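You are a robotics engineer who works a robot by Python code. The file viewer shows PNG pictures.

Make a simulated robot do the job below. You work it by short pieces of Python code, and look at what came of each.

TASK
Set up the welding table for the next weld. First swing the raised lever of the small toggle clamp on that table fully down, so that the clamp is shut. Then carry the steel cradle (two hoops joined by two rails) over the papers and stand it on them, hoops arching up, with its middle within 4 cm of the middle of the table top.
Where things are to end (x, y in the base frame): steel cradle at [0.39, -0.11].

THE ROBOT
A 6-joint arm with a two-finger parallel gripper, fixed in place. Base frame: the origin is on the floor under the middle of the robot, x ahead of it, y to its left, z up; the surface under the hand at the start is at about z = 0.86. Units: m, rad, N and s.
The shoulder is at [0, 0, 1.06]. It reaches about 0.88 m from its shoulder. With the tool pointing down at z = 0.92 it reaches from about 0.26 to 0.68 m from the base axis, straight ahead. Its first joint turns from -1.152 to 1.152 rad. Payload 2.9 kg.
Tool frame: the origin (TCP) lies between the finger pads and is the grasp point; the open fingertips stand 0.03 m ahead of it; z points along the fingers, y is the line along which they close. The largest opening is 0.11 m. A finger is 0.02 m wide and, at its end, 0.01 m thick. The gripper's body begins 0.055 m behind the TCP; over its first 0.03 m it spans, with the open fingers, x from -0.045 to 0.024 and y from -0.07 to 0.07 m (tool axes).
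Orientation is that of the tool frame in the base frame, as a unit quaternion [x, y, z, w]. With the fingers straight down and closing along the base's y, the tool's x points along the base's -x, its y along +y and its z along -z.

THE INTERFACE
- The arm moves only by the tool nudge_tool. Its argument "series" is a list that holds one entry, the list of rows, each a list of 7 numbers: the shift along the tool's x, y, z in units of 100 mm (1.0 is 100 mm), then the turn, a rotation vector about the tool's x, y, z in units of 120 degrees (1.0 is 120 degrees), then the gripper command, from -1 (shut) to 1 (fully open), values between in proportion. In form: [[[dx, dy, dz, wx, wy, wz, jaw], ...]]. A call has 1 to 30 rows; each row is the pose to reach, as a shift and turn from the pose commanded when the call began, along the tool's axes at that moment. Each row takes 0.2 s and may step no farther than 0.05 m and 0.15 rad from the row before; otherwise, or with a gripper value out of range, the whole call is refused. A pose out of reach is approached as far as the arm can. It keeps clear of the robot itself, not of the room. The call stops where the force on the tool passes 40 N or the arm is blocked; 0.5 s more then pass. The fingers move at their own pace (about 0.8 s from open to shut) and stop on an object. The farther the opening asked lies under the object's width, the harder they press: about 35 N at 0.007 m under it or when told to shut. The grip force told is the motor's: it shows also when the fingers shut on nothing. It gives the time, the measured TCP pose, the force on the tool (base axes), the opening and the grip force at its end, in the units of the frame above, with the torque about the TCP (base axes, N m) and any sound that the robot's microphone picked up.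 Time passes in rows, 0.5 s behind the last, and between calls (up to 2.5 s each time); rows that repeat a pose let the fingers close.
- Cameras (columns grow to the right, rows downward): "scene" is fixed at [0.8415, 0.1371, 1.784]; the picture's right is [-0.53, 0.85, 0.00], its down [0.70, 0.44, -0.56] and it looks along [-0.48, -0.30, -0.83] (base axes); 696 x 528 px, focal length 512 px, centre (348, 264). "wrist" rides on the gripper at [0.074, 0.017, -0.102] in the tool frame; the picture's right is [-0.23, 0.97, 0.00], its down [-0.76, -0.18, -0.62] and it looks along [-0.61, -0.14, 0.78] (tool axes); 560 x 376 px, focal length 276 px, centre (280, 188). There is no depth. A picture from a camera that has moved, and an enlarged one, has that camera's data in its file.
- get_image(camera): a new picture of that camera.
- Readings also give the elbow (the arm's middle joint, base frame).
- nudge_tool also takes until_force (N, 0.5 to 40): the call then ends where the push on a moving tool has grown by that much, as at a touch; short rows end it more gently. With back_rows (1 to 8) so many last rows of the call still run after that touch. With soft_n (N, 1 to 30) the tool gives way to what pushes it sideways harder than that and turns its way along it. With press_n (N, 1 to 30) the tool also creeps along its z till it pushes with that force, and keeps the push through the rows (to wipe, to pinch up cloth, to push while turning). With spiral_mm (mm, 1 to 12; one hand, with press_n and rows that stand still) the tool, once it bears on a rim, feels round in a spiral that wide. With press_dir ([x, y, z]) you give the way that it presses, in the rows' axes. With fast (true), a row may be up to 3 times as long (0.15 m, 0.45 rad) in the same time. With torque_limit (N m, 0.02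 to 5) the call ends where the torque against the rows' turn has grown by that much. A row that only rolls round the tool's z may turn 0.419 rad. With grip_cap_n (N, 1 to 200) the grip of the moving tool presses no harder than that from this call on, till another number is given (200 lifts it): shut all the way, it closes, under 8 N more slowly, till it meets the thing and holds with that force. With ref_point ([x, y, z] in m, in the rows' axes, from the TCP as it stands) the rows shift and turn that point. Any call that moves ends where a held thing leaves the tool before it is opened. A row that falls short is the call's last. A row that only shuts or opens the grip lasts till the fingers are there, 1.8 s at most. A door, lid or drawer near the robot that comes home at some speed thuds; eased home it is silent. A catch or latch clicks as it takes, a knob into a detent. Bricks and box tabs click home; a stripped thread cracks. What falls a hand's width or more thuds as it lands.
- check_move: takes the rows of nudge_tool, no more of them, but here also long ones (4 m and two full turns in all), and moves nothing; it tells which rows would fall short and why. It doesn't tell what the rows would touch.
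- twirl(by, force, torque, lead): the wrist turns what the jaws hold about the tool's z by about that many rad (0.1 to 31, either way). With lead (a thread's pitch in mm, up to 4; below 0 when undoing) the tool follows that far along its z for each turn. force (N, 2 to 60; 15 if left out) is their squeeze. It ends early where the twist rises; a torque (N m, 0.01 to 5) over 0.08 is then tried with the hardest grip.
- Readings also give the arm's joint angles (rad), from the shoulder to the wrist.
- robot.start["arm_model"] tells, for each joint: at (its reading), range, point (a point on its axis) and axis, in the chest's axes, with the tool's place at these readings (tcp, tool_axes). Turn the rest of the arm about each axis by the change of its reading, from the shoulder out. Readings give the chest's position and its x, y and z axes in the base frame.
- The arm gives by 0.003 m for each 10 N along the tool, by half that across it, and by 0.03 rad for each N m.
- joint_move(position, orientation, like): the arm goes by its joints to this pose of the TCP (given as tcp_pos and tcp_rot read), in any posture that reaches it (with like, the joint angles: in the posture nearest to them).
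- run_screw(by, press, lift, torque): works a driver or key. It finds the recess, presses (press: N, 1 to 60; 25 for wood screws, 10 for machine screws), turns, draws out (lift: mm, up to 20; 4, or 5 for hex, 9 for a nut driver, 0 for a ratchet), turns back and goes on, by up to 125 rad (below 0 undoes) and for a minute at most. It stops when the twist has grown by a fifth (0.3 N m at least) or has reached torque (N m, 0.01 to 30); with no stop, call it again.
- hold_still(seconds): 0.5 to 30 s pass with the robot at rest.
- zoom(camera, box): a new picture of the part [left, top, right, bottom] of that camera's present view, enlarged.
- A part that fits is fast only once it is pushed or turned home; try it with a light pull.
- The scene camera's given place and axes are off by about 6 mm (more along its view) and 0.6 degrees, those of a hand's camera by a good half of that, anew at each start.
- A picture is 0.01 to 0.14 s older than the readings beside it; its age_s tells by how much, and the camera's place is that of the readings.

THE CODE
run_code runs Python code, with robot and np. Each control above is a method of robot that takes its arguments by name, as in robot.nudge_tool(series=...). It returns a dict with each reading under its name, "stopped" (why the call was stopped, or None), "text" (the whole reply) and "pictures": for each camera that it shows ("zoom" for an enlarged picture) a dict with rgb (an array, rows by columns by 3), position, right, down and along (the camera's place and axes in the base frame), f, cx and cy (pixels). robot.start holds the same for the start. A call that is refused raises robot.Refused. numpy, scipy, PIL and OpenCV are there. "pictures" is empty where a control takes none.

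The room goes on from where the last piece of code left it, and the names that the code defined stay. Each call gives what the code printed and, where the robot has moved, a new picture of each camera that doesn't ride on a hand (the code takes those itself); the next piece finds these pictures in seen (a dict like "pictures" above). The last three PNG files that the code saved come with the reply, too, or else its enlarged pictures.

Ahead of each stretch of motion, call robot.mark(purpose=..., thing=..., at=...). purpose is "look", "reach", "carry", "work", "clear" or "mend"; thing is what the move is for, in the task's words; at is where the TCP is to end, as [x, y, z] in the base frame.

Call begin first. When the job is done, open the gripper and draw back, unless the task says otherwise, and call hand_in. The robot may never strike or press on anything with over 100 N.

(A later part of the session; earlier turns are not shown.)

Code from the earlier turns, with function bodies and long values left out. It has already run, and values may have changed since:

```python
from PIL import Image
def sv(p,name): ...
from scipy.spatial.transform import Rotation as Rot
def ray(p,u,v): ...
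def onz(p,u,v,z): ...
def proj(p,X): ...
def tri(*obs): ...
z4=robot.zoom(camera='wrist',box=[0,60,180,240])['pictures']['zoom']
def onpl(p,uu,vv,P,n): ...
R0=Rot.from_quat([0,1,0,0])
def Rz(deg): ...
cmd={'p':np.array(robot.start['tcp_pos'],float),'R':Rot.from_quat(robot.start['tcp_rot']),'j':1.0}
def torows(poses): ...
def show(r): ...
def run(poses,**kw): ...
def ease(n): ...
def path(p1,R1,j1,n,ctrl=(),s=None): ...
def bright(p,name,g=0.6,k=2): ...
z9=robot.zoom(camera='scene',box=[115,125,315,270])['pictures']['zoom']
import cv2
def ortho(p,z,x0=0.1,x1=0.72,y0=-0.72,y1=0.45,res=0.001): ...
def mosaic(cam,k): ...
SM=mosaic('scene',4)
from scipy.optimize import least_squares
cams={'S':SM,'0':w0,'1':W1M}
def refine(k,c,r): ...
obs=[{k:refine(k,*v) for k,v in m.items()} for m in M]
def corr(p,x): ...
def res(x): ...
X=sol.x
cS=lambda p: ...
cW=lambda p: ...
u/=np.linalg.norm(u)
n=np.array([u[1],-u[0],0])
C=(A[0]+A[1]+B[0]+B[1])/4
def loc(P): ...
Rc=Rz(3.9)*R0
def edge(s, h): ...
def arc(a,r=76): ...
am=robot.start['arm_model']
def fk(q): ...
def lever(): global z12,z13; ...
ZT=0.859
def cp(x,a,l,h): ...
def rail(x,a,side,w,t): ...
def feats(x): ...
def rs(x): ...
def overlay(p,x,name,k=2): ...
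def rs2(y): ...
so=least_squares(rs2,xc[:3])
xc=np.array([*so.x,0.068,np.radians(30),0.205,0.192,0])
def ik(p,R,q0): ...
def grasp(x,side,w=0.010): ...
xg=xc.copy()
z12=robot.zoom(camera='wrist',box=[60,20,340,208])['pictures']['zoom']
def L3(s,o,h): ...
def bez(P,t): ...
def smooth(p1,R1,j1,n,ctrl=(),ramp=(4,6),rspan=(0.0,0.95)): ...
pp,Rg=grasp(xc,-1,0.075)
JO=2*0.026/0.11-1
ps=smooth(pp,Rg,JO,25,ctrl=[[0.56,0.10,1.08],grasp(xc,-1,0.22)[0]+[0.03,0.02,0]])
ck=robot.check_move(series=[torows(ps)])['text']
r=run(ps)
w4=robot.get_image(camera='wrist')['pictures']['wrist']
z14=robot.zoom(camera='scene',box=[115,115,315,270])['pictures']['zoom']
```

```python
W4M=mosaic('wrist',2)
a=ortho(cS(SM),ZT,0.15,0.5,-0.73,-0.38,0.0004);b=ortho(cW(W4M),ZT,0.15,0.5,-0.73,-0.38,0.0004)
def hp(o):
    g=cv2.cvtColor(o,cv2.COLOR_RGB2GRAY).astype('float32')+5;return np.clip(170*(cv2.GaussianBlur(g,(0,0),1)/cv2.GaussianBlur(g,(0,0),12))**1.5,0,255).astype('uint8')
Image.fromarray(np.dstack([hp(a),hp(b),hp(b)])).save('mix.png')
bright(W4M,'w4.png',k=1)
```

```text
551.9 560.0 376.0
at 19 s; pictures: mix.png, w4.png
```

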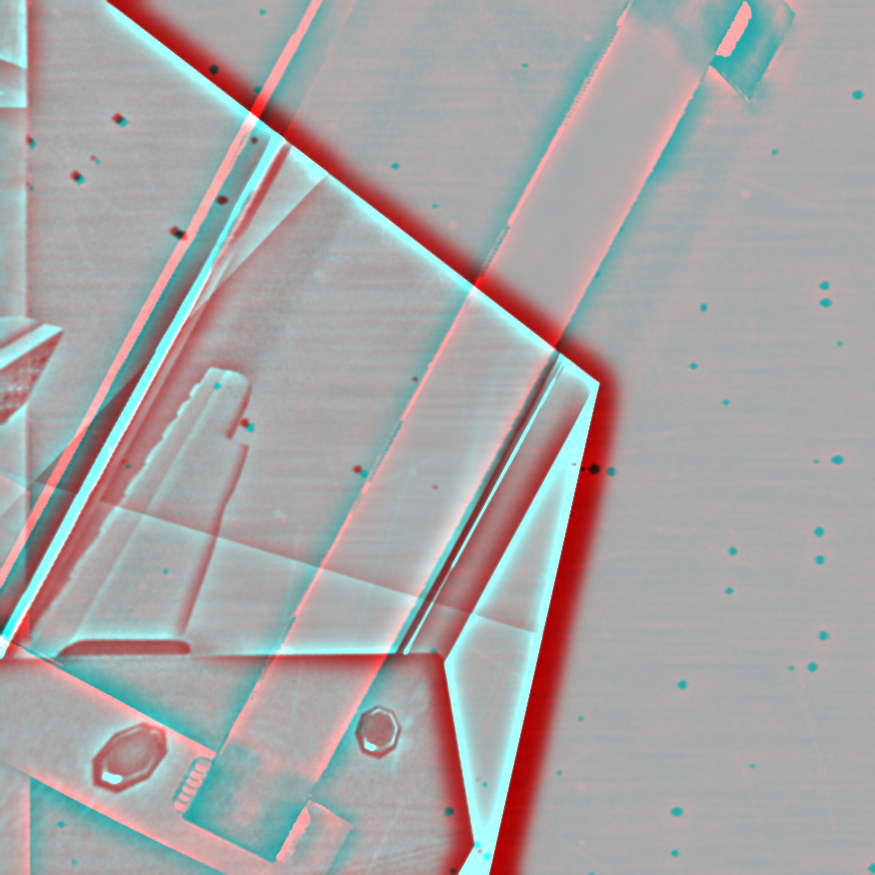

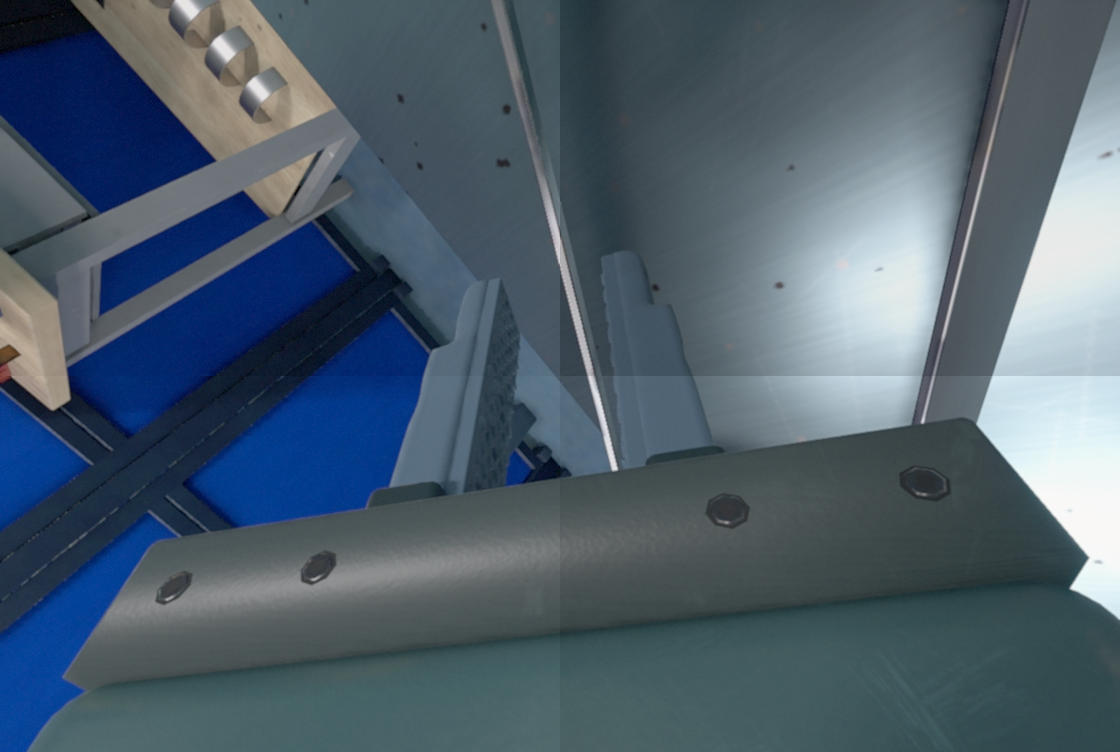

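```python
def ray(p,u,v):
    m=np.array([(u-p['cx'])/p['f'],(v-p['cy'])/p['f']]);m=m*(1+p.get('k',0)*(m@m))
    d=p['along']+p['right']*m[0]+p['down']*m[1];return np.array(p['position']),d/np.linalg.norm(d)
def proj(p,X):
    d=np.array(X)-p['position'];a=d@p['along'];m0=np.array([d@p['right'],d@p['down']])/a;m=m0
    for _ in range(12): m=m0/(1+p.get('k',0)*(m@m))
    return np.array([p['cx'],p['cy']])+p['f']*m
o4=lambda p,c,r_:proj(p,[0.15+r_*0.0004,-0.73+c*0.0004,ZT])
obs2=obs+[{'S':o4(cS(SM),*s),'4':np.array(w,float)} for s,w in [((122,121),(400.5,98.5)),((80,179),(420,166)),((181,235),(503,163)),((250,427),(655,287.5)),((363,473),(779,285.5)),((611,471),(1105,155)),((97,161),(416,144)),((32,144),(381,161))]]
cams['4']=W4M
def mk(x):
    cs={k:corr(p,x[:6] if k=='S' else x[6:12]) for k,p in cams.items()}
    for i,k in enumerate('014'): cs[k]=corr(cs[k],x[13+6*i:19+6*i]);cs[k]['k']=x[31]
    cs['S']['k']=x[32];return cs
def res(x):
    cs=mk(x);z=x[12];e=[]
    for o in obs2:
        P=np.array([onz(cs[k],*uv_,z)[:2] for k,uv_ in o.items()]);e+=list(((P-P.mean(0))/0.0003).ravel())
    e+=list(x[:3]/[0.004,0.004,0.008])+list(x[3:6]/0.007)+list(x[6:9]/0.0025)+list(x[9:12]/0.004)+[(z-0.86)/0.01]+list(x[31:33]/0.05)
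    for i in range(3): e+=list(x[13+6*i:16+6*i]/0.0007)+list(x[16+6*i:19+6*i]/0.002)
    return np.array(e)
sol=least_squares(res,np.r_[X,np.zeros(8)],loss='soft_l1',x_scale=0.005);X2=sol.x;print(X2,np.abs(sol.fun).max(),sol.fun.std())
def cS2(p): q=corr(p,X2[:6]);q['k']=X2[32];return q
def cW2(p,i=None):
    q=corr(p,X2[6:12]);q['k']=X2[31]
    return q if i is None else corr(q,X2[13+6*i:19+6*i])
ZT=X2[12];Z9=cS2(z9);Z4=cW2(z4,0)
so=least_squares(rs2,xc[:3]);xc2=np.array([*so.x,0.068,np.radians(30),0.205,0.192,0]);print(xc2,xc,np.abs(so.fun).max())
overlay(cW2(W4M,2),xc2,'ov.png',k=1)
print(grasp(xc2,-1)[0])
```

```text
[-0.0031 -0.0033 -0.0023  0.0099  0.0019  0.0048 -0.0009 -0.0004 -0.0012
 -0.0025 -0.0012 -0.      0.8583 -0.0009 -0.0003  0.0004  0.0005 -0.0006
 -0.0011  0.0005 -0.0001 -0.0001 -0.0013 -0.0012  0.0002  0.0001  0.0003
 -0.0004  0.      0.0016  0.0008  0.0006 -0.0109] 18.588212270673754 1.9530632081908776
[ 0.2992 -0.5729 -0.5011  0.068   0.5236  0.205   0.192   0.    ] [ 0.3016 -0.5699 -0.5003  0.068   0.5236  0.205   0.192   0.    ] 1.8067944471586088
[ 0.2726 -0.6214  0.9018]
at 19 s; pictures: ov.png
```

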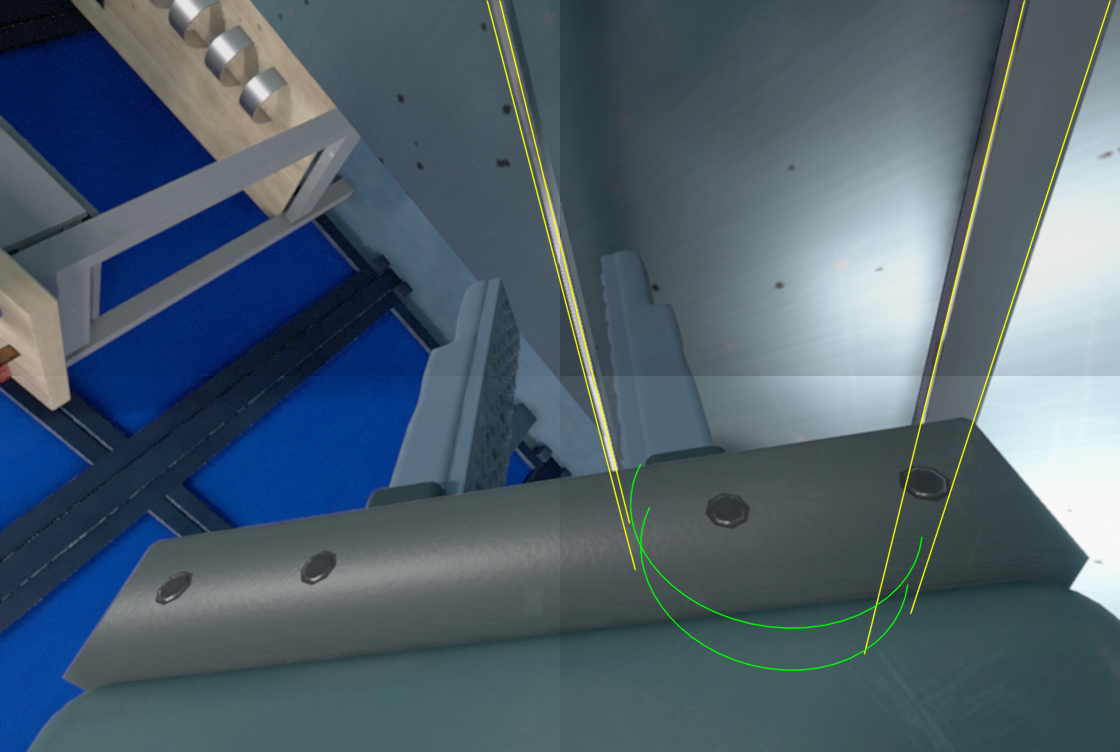

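```python
xk=0.35*xc+0.65*xc2
pg,Rg=grasp(xk,-1,0.008);print(pg)
robot.mark(purpose='reach',thing='steel cradle',at=[float(x) for x in pg])
ps=path(pg,Rg,JO,7,ctrl=[grasp(xk,-1,0.05)[0]])
r=run(ps)
assert r['stopped'] is None and np.linalg.norm(r['contact_force'])<4
r=run([(pg,Rg,-1)])
w5=robot.get_image(camera='wrist')['pictures']['wrist'];overlay(cW2(w5),xk,'ov.png')
z15=robot.zoom(camera='wrist',box=[180,100,400,248])['pictures']['zoom']; bright(z15,'z15.png')
```

```text
[ 0.273  -0.6213  0.9001]
clock: 20.9
tcp_pos: [0.273, -0.6206, 0.9015]
tcp_rot: [0.239, 0.936, -0.249, -0.064]
contact_force: [-0.2, 0.5, 0.0]
ft_torque: [0.01, -0.03, 0.0]
grip_width: 0.026
gripper_force: 0.1
joint angles: [0.974, 1.114, 0.0, 0.956, 0.623, 0.71, -0.974]
elbow: [0.1914, -0.2843, 1.197]
joints allow a turn about the tool's z of: [3.84, -1.92]
chest position: [0.001, -0.0004, 1.0599]
chest axes: [[1.0, 0.0, 0.0], [0.0, 1.0, 0.0], [0.0, 0.0, 1.0]]
clock: 21.9
tcp_pos: [0.2718, -0.6219, 0.9016]
tcp_rot: [0.238, 0.935, -0.256, -0.066]
contact_force: [0.2, 2.2, -0.3]
mean force: [0.14, 0.82, -0.24]
ft_torque: [-0.44, 0.27, -0.05]
grip_width: 0.0033
gripper_force: 35.5
joint angles: [0.969, 1.115, 0.0, 0.965, 0.634, 0.693, -0.972]
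elbow: [0.1957, -0.2833, 1.1984]
joints allow a turn about the tool's z of: [3.84, -1.92]
chest position: [0.001, -0.0004, 1.0599]
chest axes: [[1.0, 0.0, 0.0], [0.0, 1.0, 0.0], [0.0, 0.0, 1.0]]
at 22 s; pictures: scene, ov.png, z15.png
```

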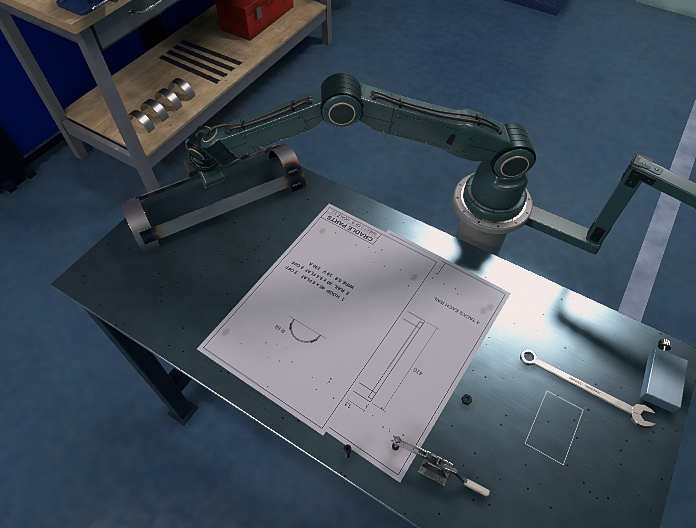

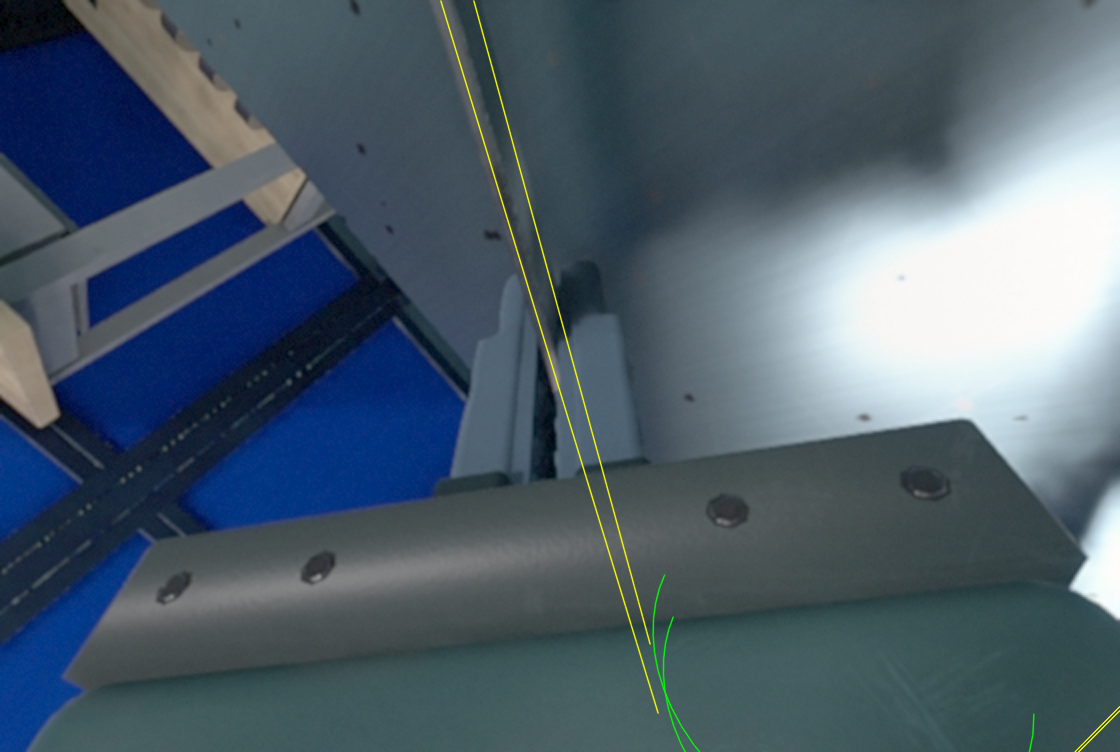

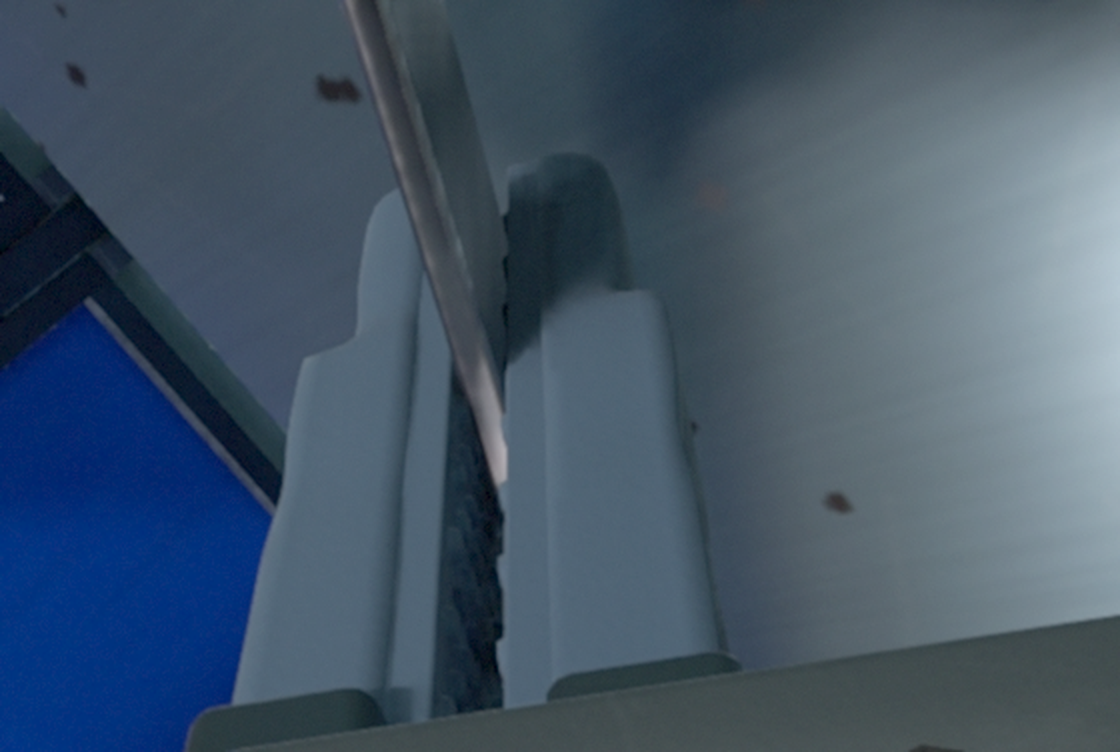

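```python
xg=xk.copy();xg[:2]=[0.392,-0.11];xg[2]=np.radians(-30)
pd,Rd=grasp(xg,-1,0.008)
robot.mark(purpose='carry',thing='steel cradle',at=[float(x) for x in pd])
r=run(path(pg+[0.006,0.010,0.05],Rg,-1,8,ctrl=[pg+[0,0,0.03]]))
z16=robot.zoom(camera='scene',box=[105,105,315,265])['pictures']['zoom']
def held(r):
    # cradle points moved rigidly with the hand
    Ra=Rot.from_quat([0.238, 0.935, -0.256, -0.066]);pa=np.array([0.2718, -0.6219, 0.9016])
    T=Rot.from_quat(r['tcp_rot'])*Ra.inv();return lambda P:np.array(r['tcp_pos'])+T.apply(P-pa)
def ovh(p,r,name):
    f=held(r);x=xc2;k=2
    im=cv2.resize(np.clip((p['rgb']/255.)**0.6*255,0,255).astype('uint8'),None,fx=k,fy=k,interpolation=cv2.INTER_CUBIC)
    def pl(Ps,col): cv2.polylines(im,[np.int32([proj(p,f(P))*k*16 for P in Ps])],False,col,1,cv2.LINE_AA,4)
    for s in(1,-1):
        for w in(.015,-.015): pl([rail(x,a,s,w,.0034) for a in np.linspace(-x[6],x[6],30)],(255,255,0))
        for a in(x[5],x[5]-.04): pl([cp(x,s*a,x[3]*np.cos(t),x[3]*np.sin(t)) for t in np.linspace(0,np.pi,30)],(0,255,0))
    Image.fromarray(im).save(name);print('feet',[f(cp(x,a,l,0)) for a in(.205,-.205) for l in(.068,-.068)])
ovh(cS2(z16),r,'ov.png')
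z15=robot.zoom(camera='wrist',box=[180,100,400,248])['pictures']['zoom']; bright(z15,'z15.png')
```

```text
clock: 24.1
tcp_pos: [0.2793, -0.6123, 0.9531]
tcp_rot: [0.236, 0.936, -0.251, -0.067]
contact_force: [-0.1, -0.6, -11.7]
ft_torque: [-0.6, 0.3, -0.02]
grip_width: 0.0033
gripper_force: 35.5
joint angles: [0.951, 1.04, 0.0, 0.949, 0.691, 0.78, -1.038]
elbow: [0.1908, -0.2697, 1.2219]
joints allow a turn about the tool's z of: [4.014, -1.92]
chest position: [0.0011, -0.0005, 1.0599]
chest axes: [[1.0, 0.0, -0.0001], [0.0, 1.0, 0.0002], [0.0001, -0.0002, 1.0]]
feet [array([ 0.5191, -0.601 ,  0.9098]), array([ 0.4542, -0.7204,  0.9086]), array([ 0.159 , -0.4051,  0.912 ]), array([ 0.094 , -0.5246,  0.9108])]
at 24 s; pictures: scene, ov.png, z15.png
```

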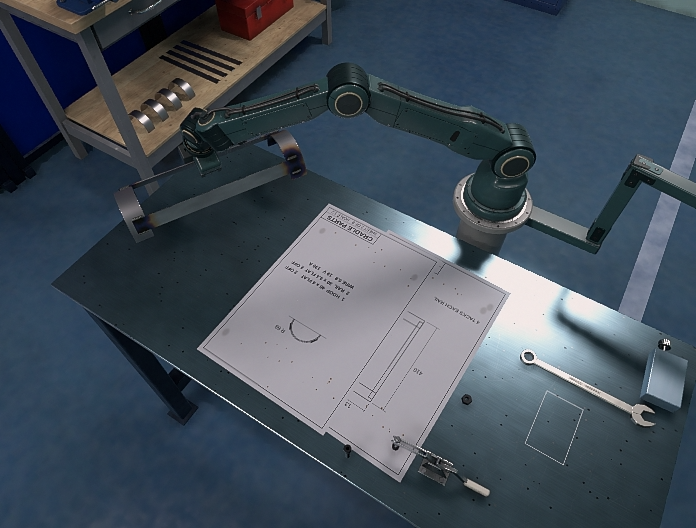

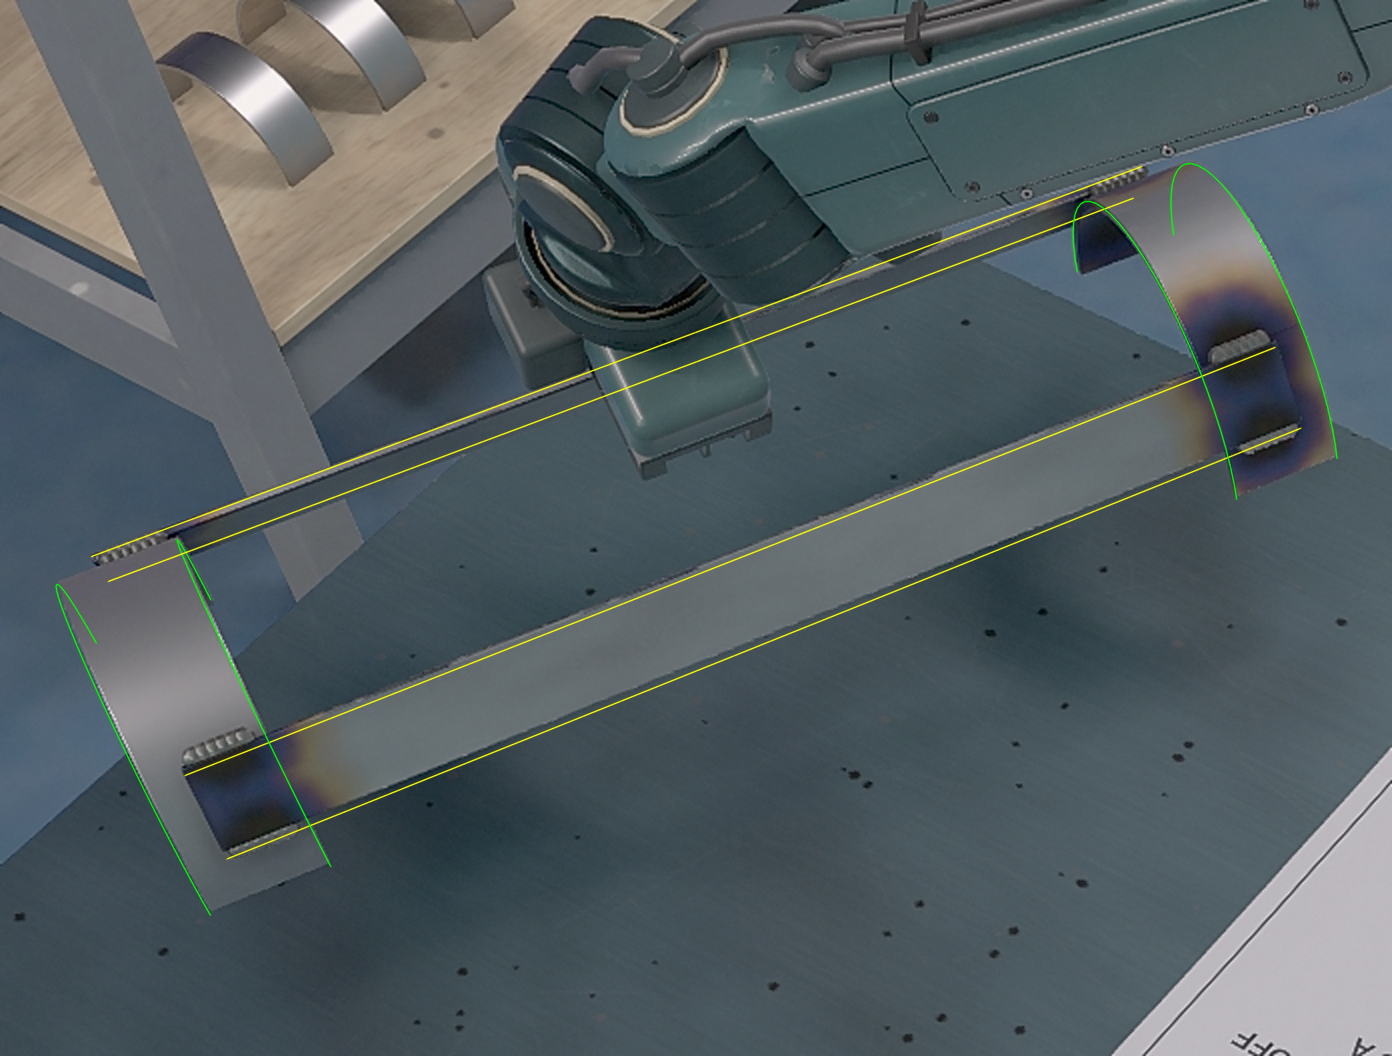

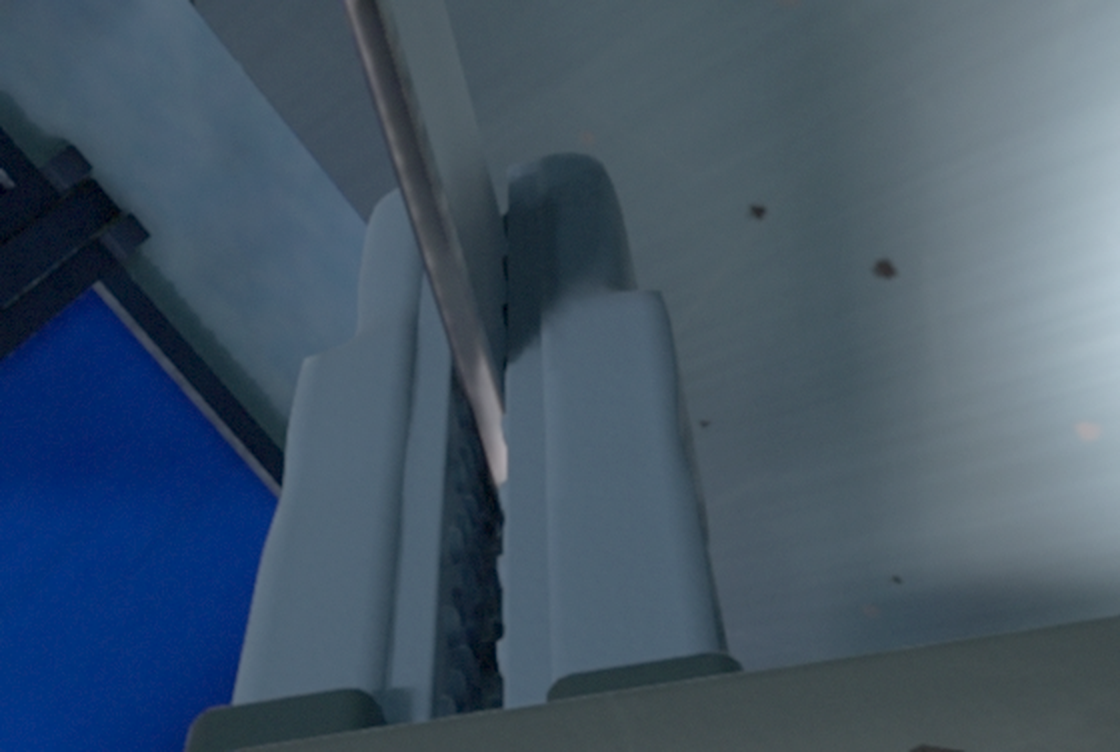

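```python
xg[:2]=[0.395,-0.11];xg[2]=np.radians(-35)
pd,Rd=grasp(xg,-1,0.008);print(pd)
ps=smooth(pd+[0,0,0.012],Rd,-1,22,ctrl=[[0.32,-0.48,0.975],pd+[0,0,0.10]],ramp=(6,10),rspan=(0,0.85))
ck=robot.check_move(series=[torows(ps+[(pd,Rd,-1)])])['text'];print(ck);assert 'every row' in ck
robot.mark(purpose='carry',thing='steel cradle',at=[float(x) for x in pd])
r=run(ps)
assert r['stopped'] is None and r['contact_force'][2]<-9
r=run([(pd+[0,0,h],Rd,-1) for h in (0.008,0.005,0.003,0.0015,0,-0.0015,-0.003,-0.004)],until_force=9)
z16=robot.zoom(camera='scene',box=[230,200,500,405])['pictures']['zoom'];ovh(cS2(z16),r,'ov.png')
```

```text
[ 0.3627 -0.1562  0.9001]
len 0.4883613472169474 max step 0.0348829533726391
every row is in reach
clock: 28.9
tcp_pos: [0.3612, -0.1564, 0.9136]
tcp_rot: [0.29, 0.921, -0.246, -0.081]
contact_force: [-0.4, 0.2, -11.5]
ft_torque: [-0.57, 0.35, 0.01]
grip_width: 0.0033
gripper_force: 34.8
joint angles: [0.094, 0.654, 0.0, 1.957, 0.607, 0.714, 0.152]
elbow: [0.2452, -0.0235, 1.3335]
joints allow a turn about the tool's z of: [2.793, -3.142]
chest position: [0.0011, -0.0004, 1.0599]
chest axes: [[1.0, 0.0, -0.0001], [0.0, 1.0, 0.0], [0.0001, 0.0, 1.0]]
clock: 31.1
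tcp_pos: [0.361, -0.1584, 0.902]
tcp_rot: [0.29, 0.921, -0.246, -0.079]
contact_force: [-0.3, -0.2, -9.2]
ft_torque: [-0.62, 0.31, -0.01]
grip_width: 0.0033
gripper_force: 35.0
joint angles: [0.098, 0.681, 0.0, 1.958, 0.597, 0.686, 0.169]
elbow: [0.2539, -0.0254, 1.3262]
joints allow a turn about the tool's z of: [2.793, -3.142]
chest position: [0.0011, -0.0004, 1.0599]
chest axes: [[1.0, 0.0, -0.0001], [0.0, 1.0, 0.0], [0.0001, 0.0, 1.0]]
stopped in row 8: the force on the tool changed by as much as was asked; the commanded pose now lies on the row's line, as far along as the tool got
feet [array([ 0.6008, -0.1747,  0.8599]), array([ 0.5225, -0.2859,  0.8583]), array([0.2654, 0.0613, 0.8604]), array([ 0.1872, -0.05  ,  0.8588])]
at 31 s; pictures: scene, ov.png
```

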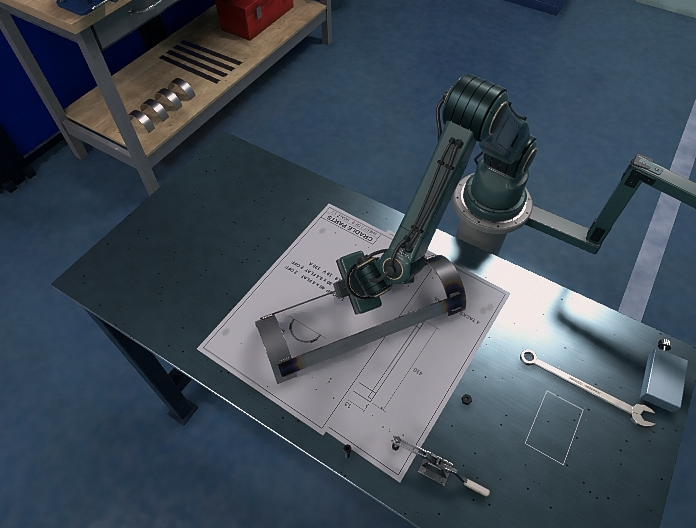

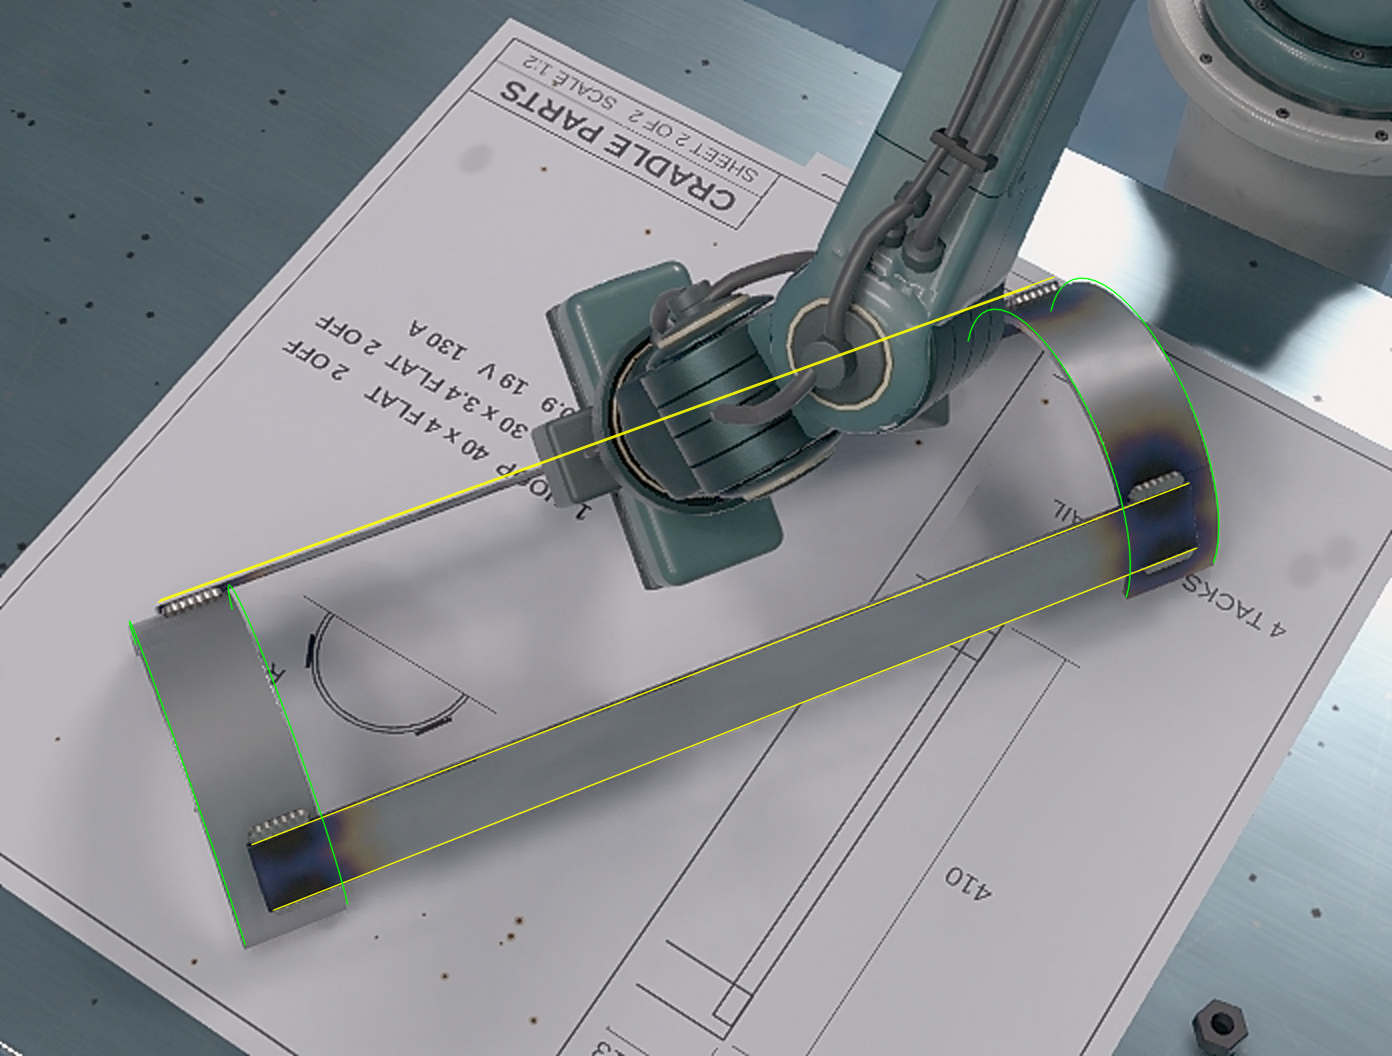

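```python
p=cmd['p'].copy();Rn=cmd['R'];zb=-Rn.apply([0,0,1])
pe=p+zb*0.10+[0,0,0.10]
robot.mark(purpose='clear',thing='steel cradle',at=[float(x) for x in pe])
J2=2*0.022/0.11-1
r=run([(p+[0,0,-0.0015],Rn,-1),(p+[0,0,-0.0015],Rn,J2)])
assert r['grip_width']>0.015
ps=smooth(pe,Rn,J2,10,ctrl=[p+zb*0.10],ramp=(4,3))
ps=[(a,b,1.0 if a[2]>p[2]+0.085 else J2) for a,b,_ in ps]
r=run(ps)
z17=robot.zoom(camera='scene',box=[230,200,500,405])['pictures']['zoom'];overlay(cS2(z17),xg,'ov.png')
z18=robot.zoom(camera='scene',box=[325,380,510,520])['pictures']['zoom'];bright(z18,'z18.png')
w6=robot.get_image(camera='wrist')['pictures']['wrist'];overlay(cW2(w6),xg,'ov2.png')
print(proj(cS(z18),L3(93,0,11.8))*2)
```

```text
clock: 32.2
tcp_pos: [0.3609, -0.1569, 0.9003]
tcp_rot: [0.29, 0.921, -0.246, -0.079]
contact_force: [0.1, 0.1, 0.2]
ft_torque: [0.03, 0.0, 0.0]
grip_width: 0.0223
gripper_force: 0.0
joint angles: [0.096, 0.682, 0.0, 1.958, 0.597, 0.684, 0.173]
elbow: [0.2531, -0.0226, 1.327]
joints allow a turn about the tool's z of: [2.793, -3.142]
chest position: [0.001, -0.0004, 1.0599]
chest axes: [[1.0, 0.0, 0.0], [0.0, 1.0, 0.0], [0.0, 0.0, 1.0]]
len 0.1968837644019883 max step 0.030289809907998195
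clock: 34.8
tcp_pos: [0.39, -0.1147, 1.0874]
tcp_rot: [0.292, 0.921, -0.247, -0.079]
contact_force: [-0.4, 0.0, -0.3]
ft_torque: [0.02, -0.02, 0.01]
grip_width: 0.1101
gripper_force: 0.1
joint angles: [-0.052, 0.473, 0.0, 1.618, 1.183, 1.133, -0.408]
elbow: [0.1904, 0.0098, 1.3737]
joints allow a turn about the tool's z of: [3.316, -2.618]
chest position: [0.001, -0.0004, 1.0599]
chest axes: [[1.0, 0.0, 0.0], [0.0, 1.0, 0.0], [0.0, 0.0, 1.0]]
[1233.5096  860.1817]
at 35 s; pictures: scene, ov.png, z18.png, ov2.png
```

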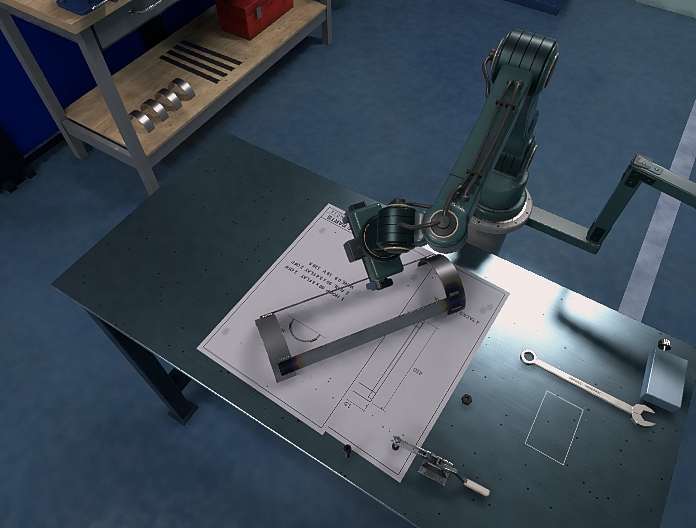

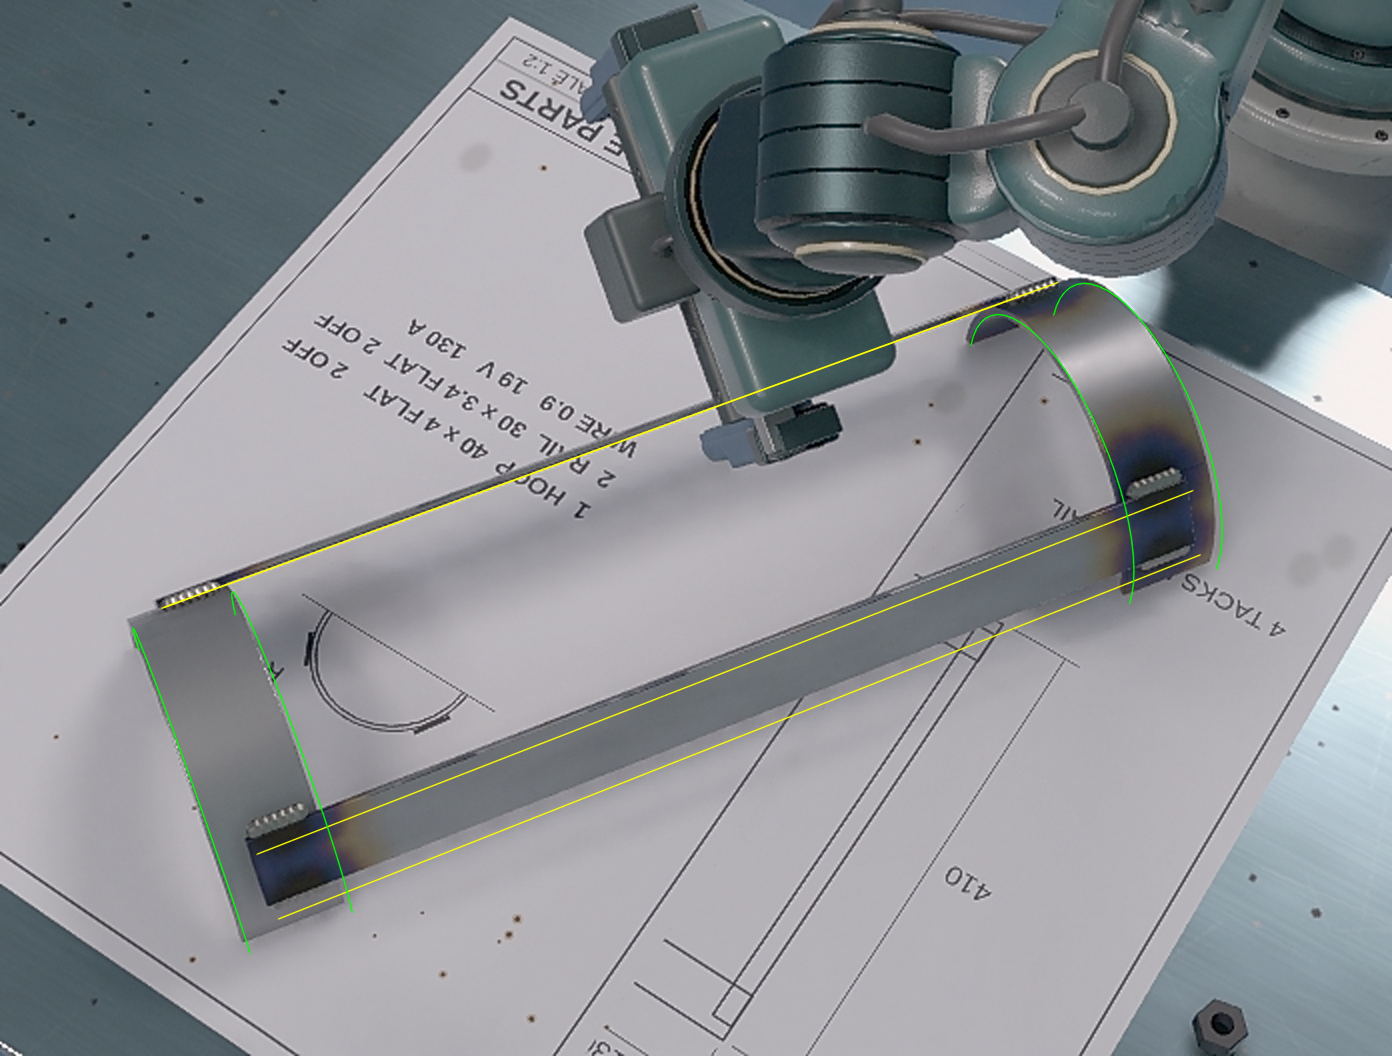

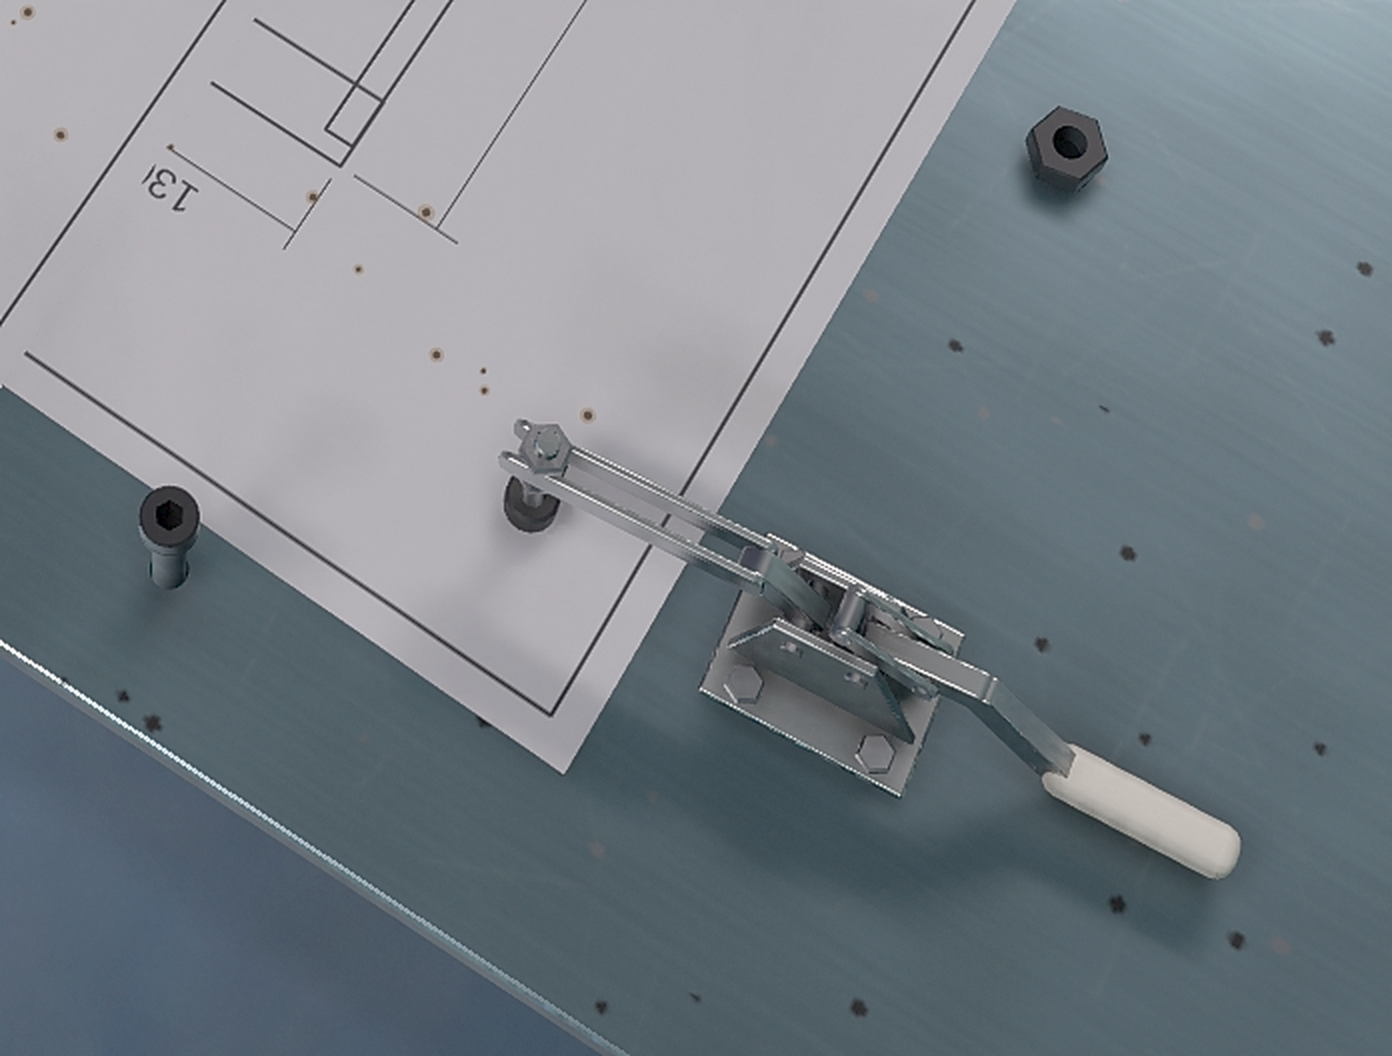

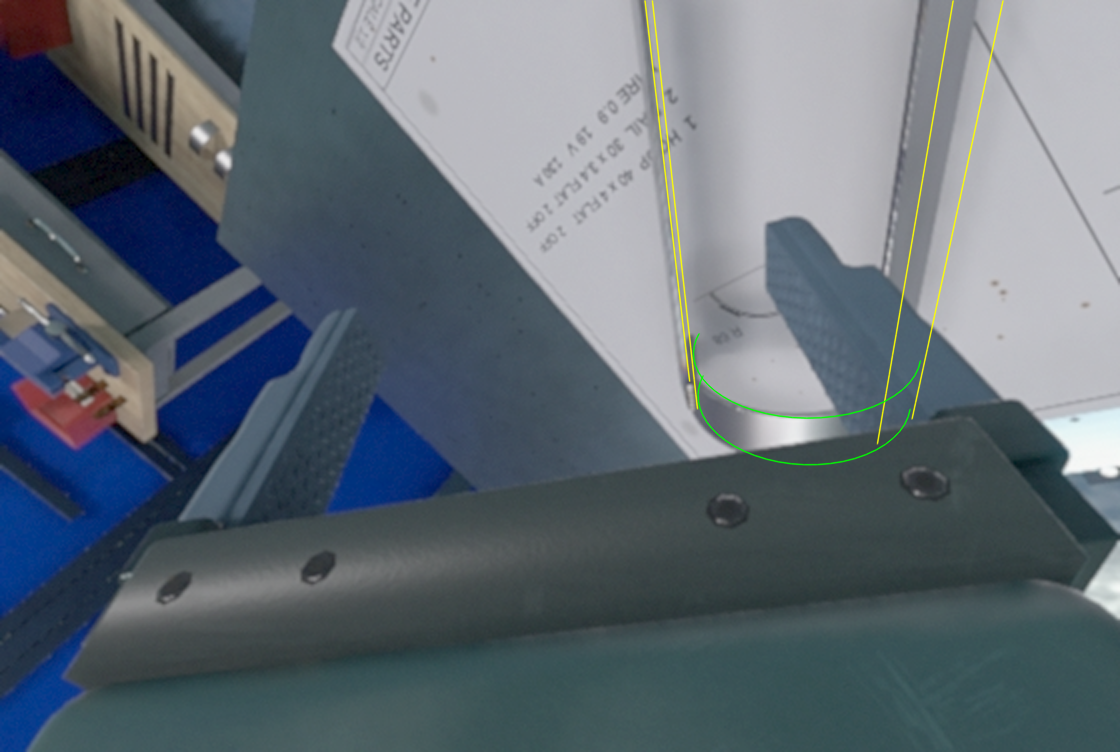

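Request:
hand_in()

```text
Handed in.
```

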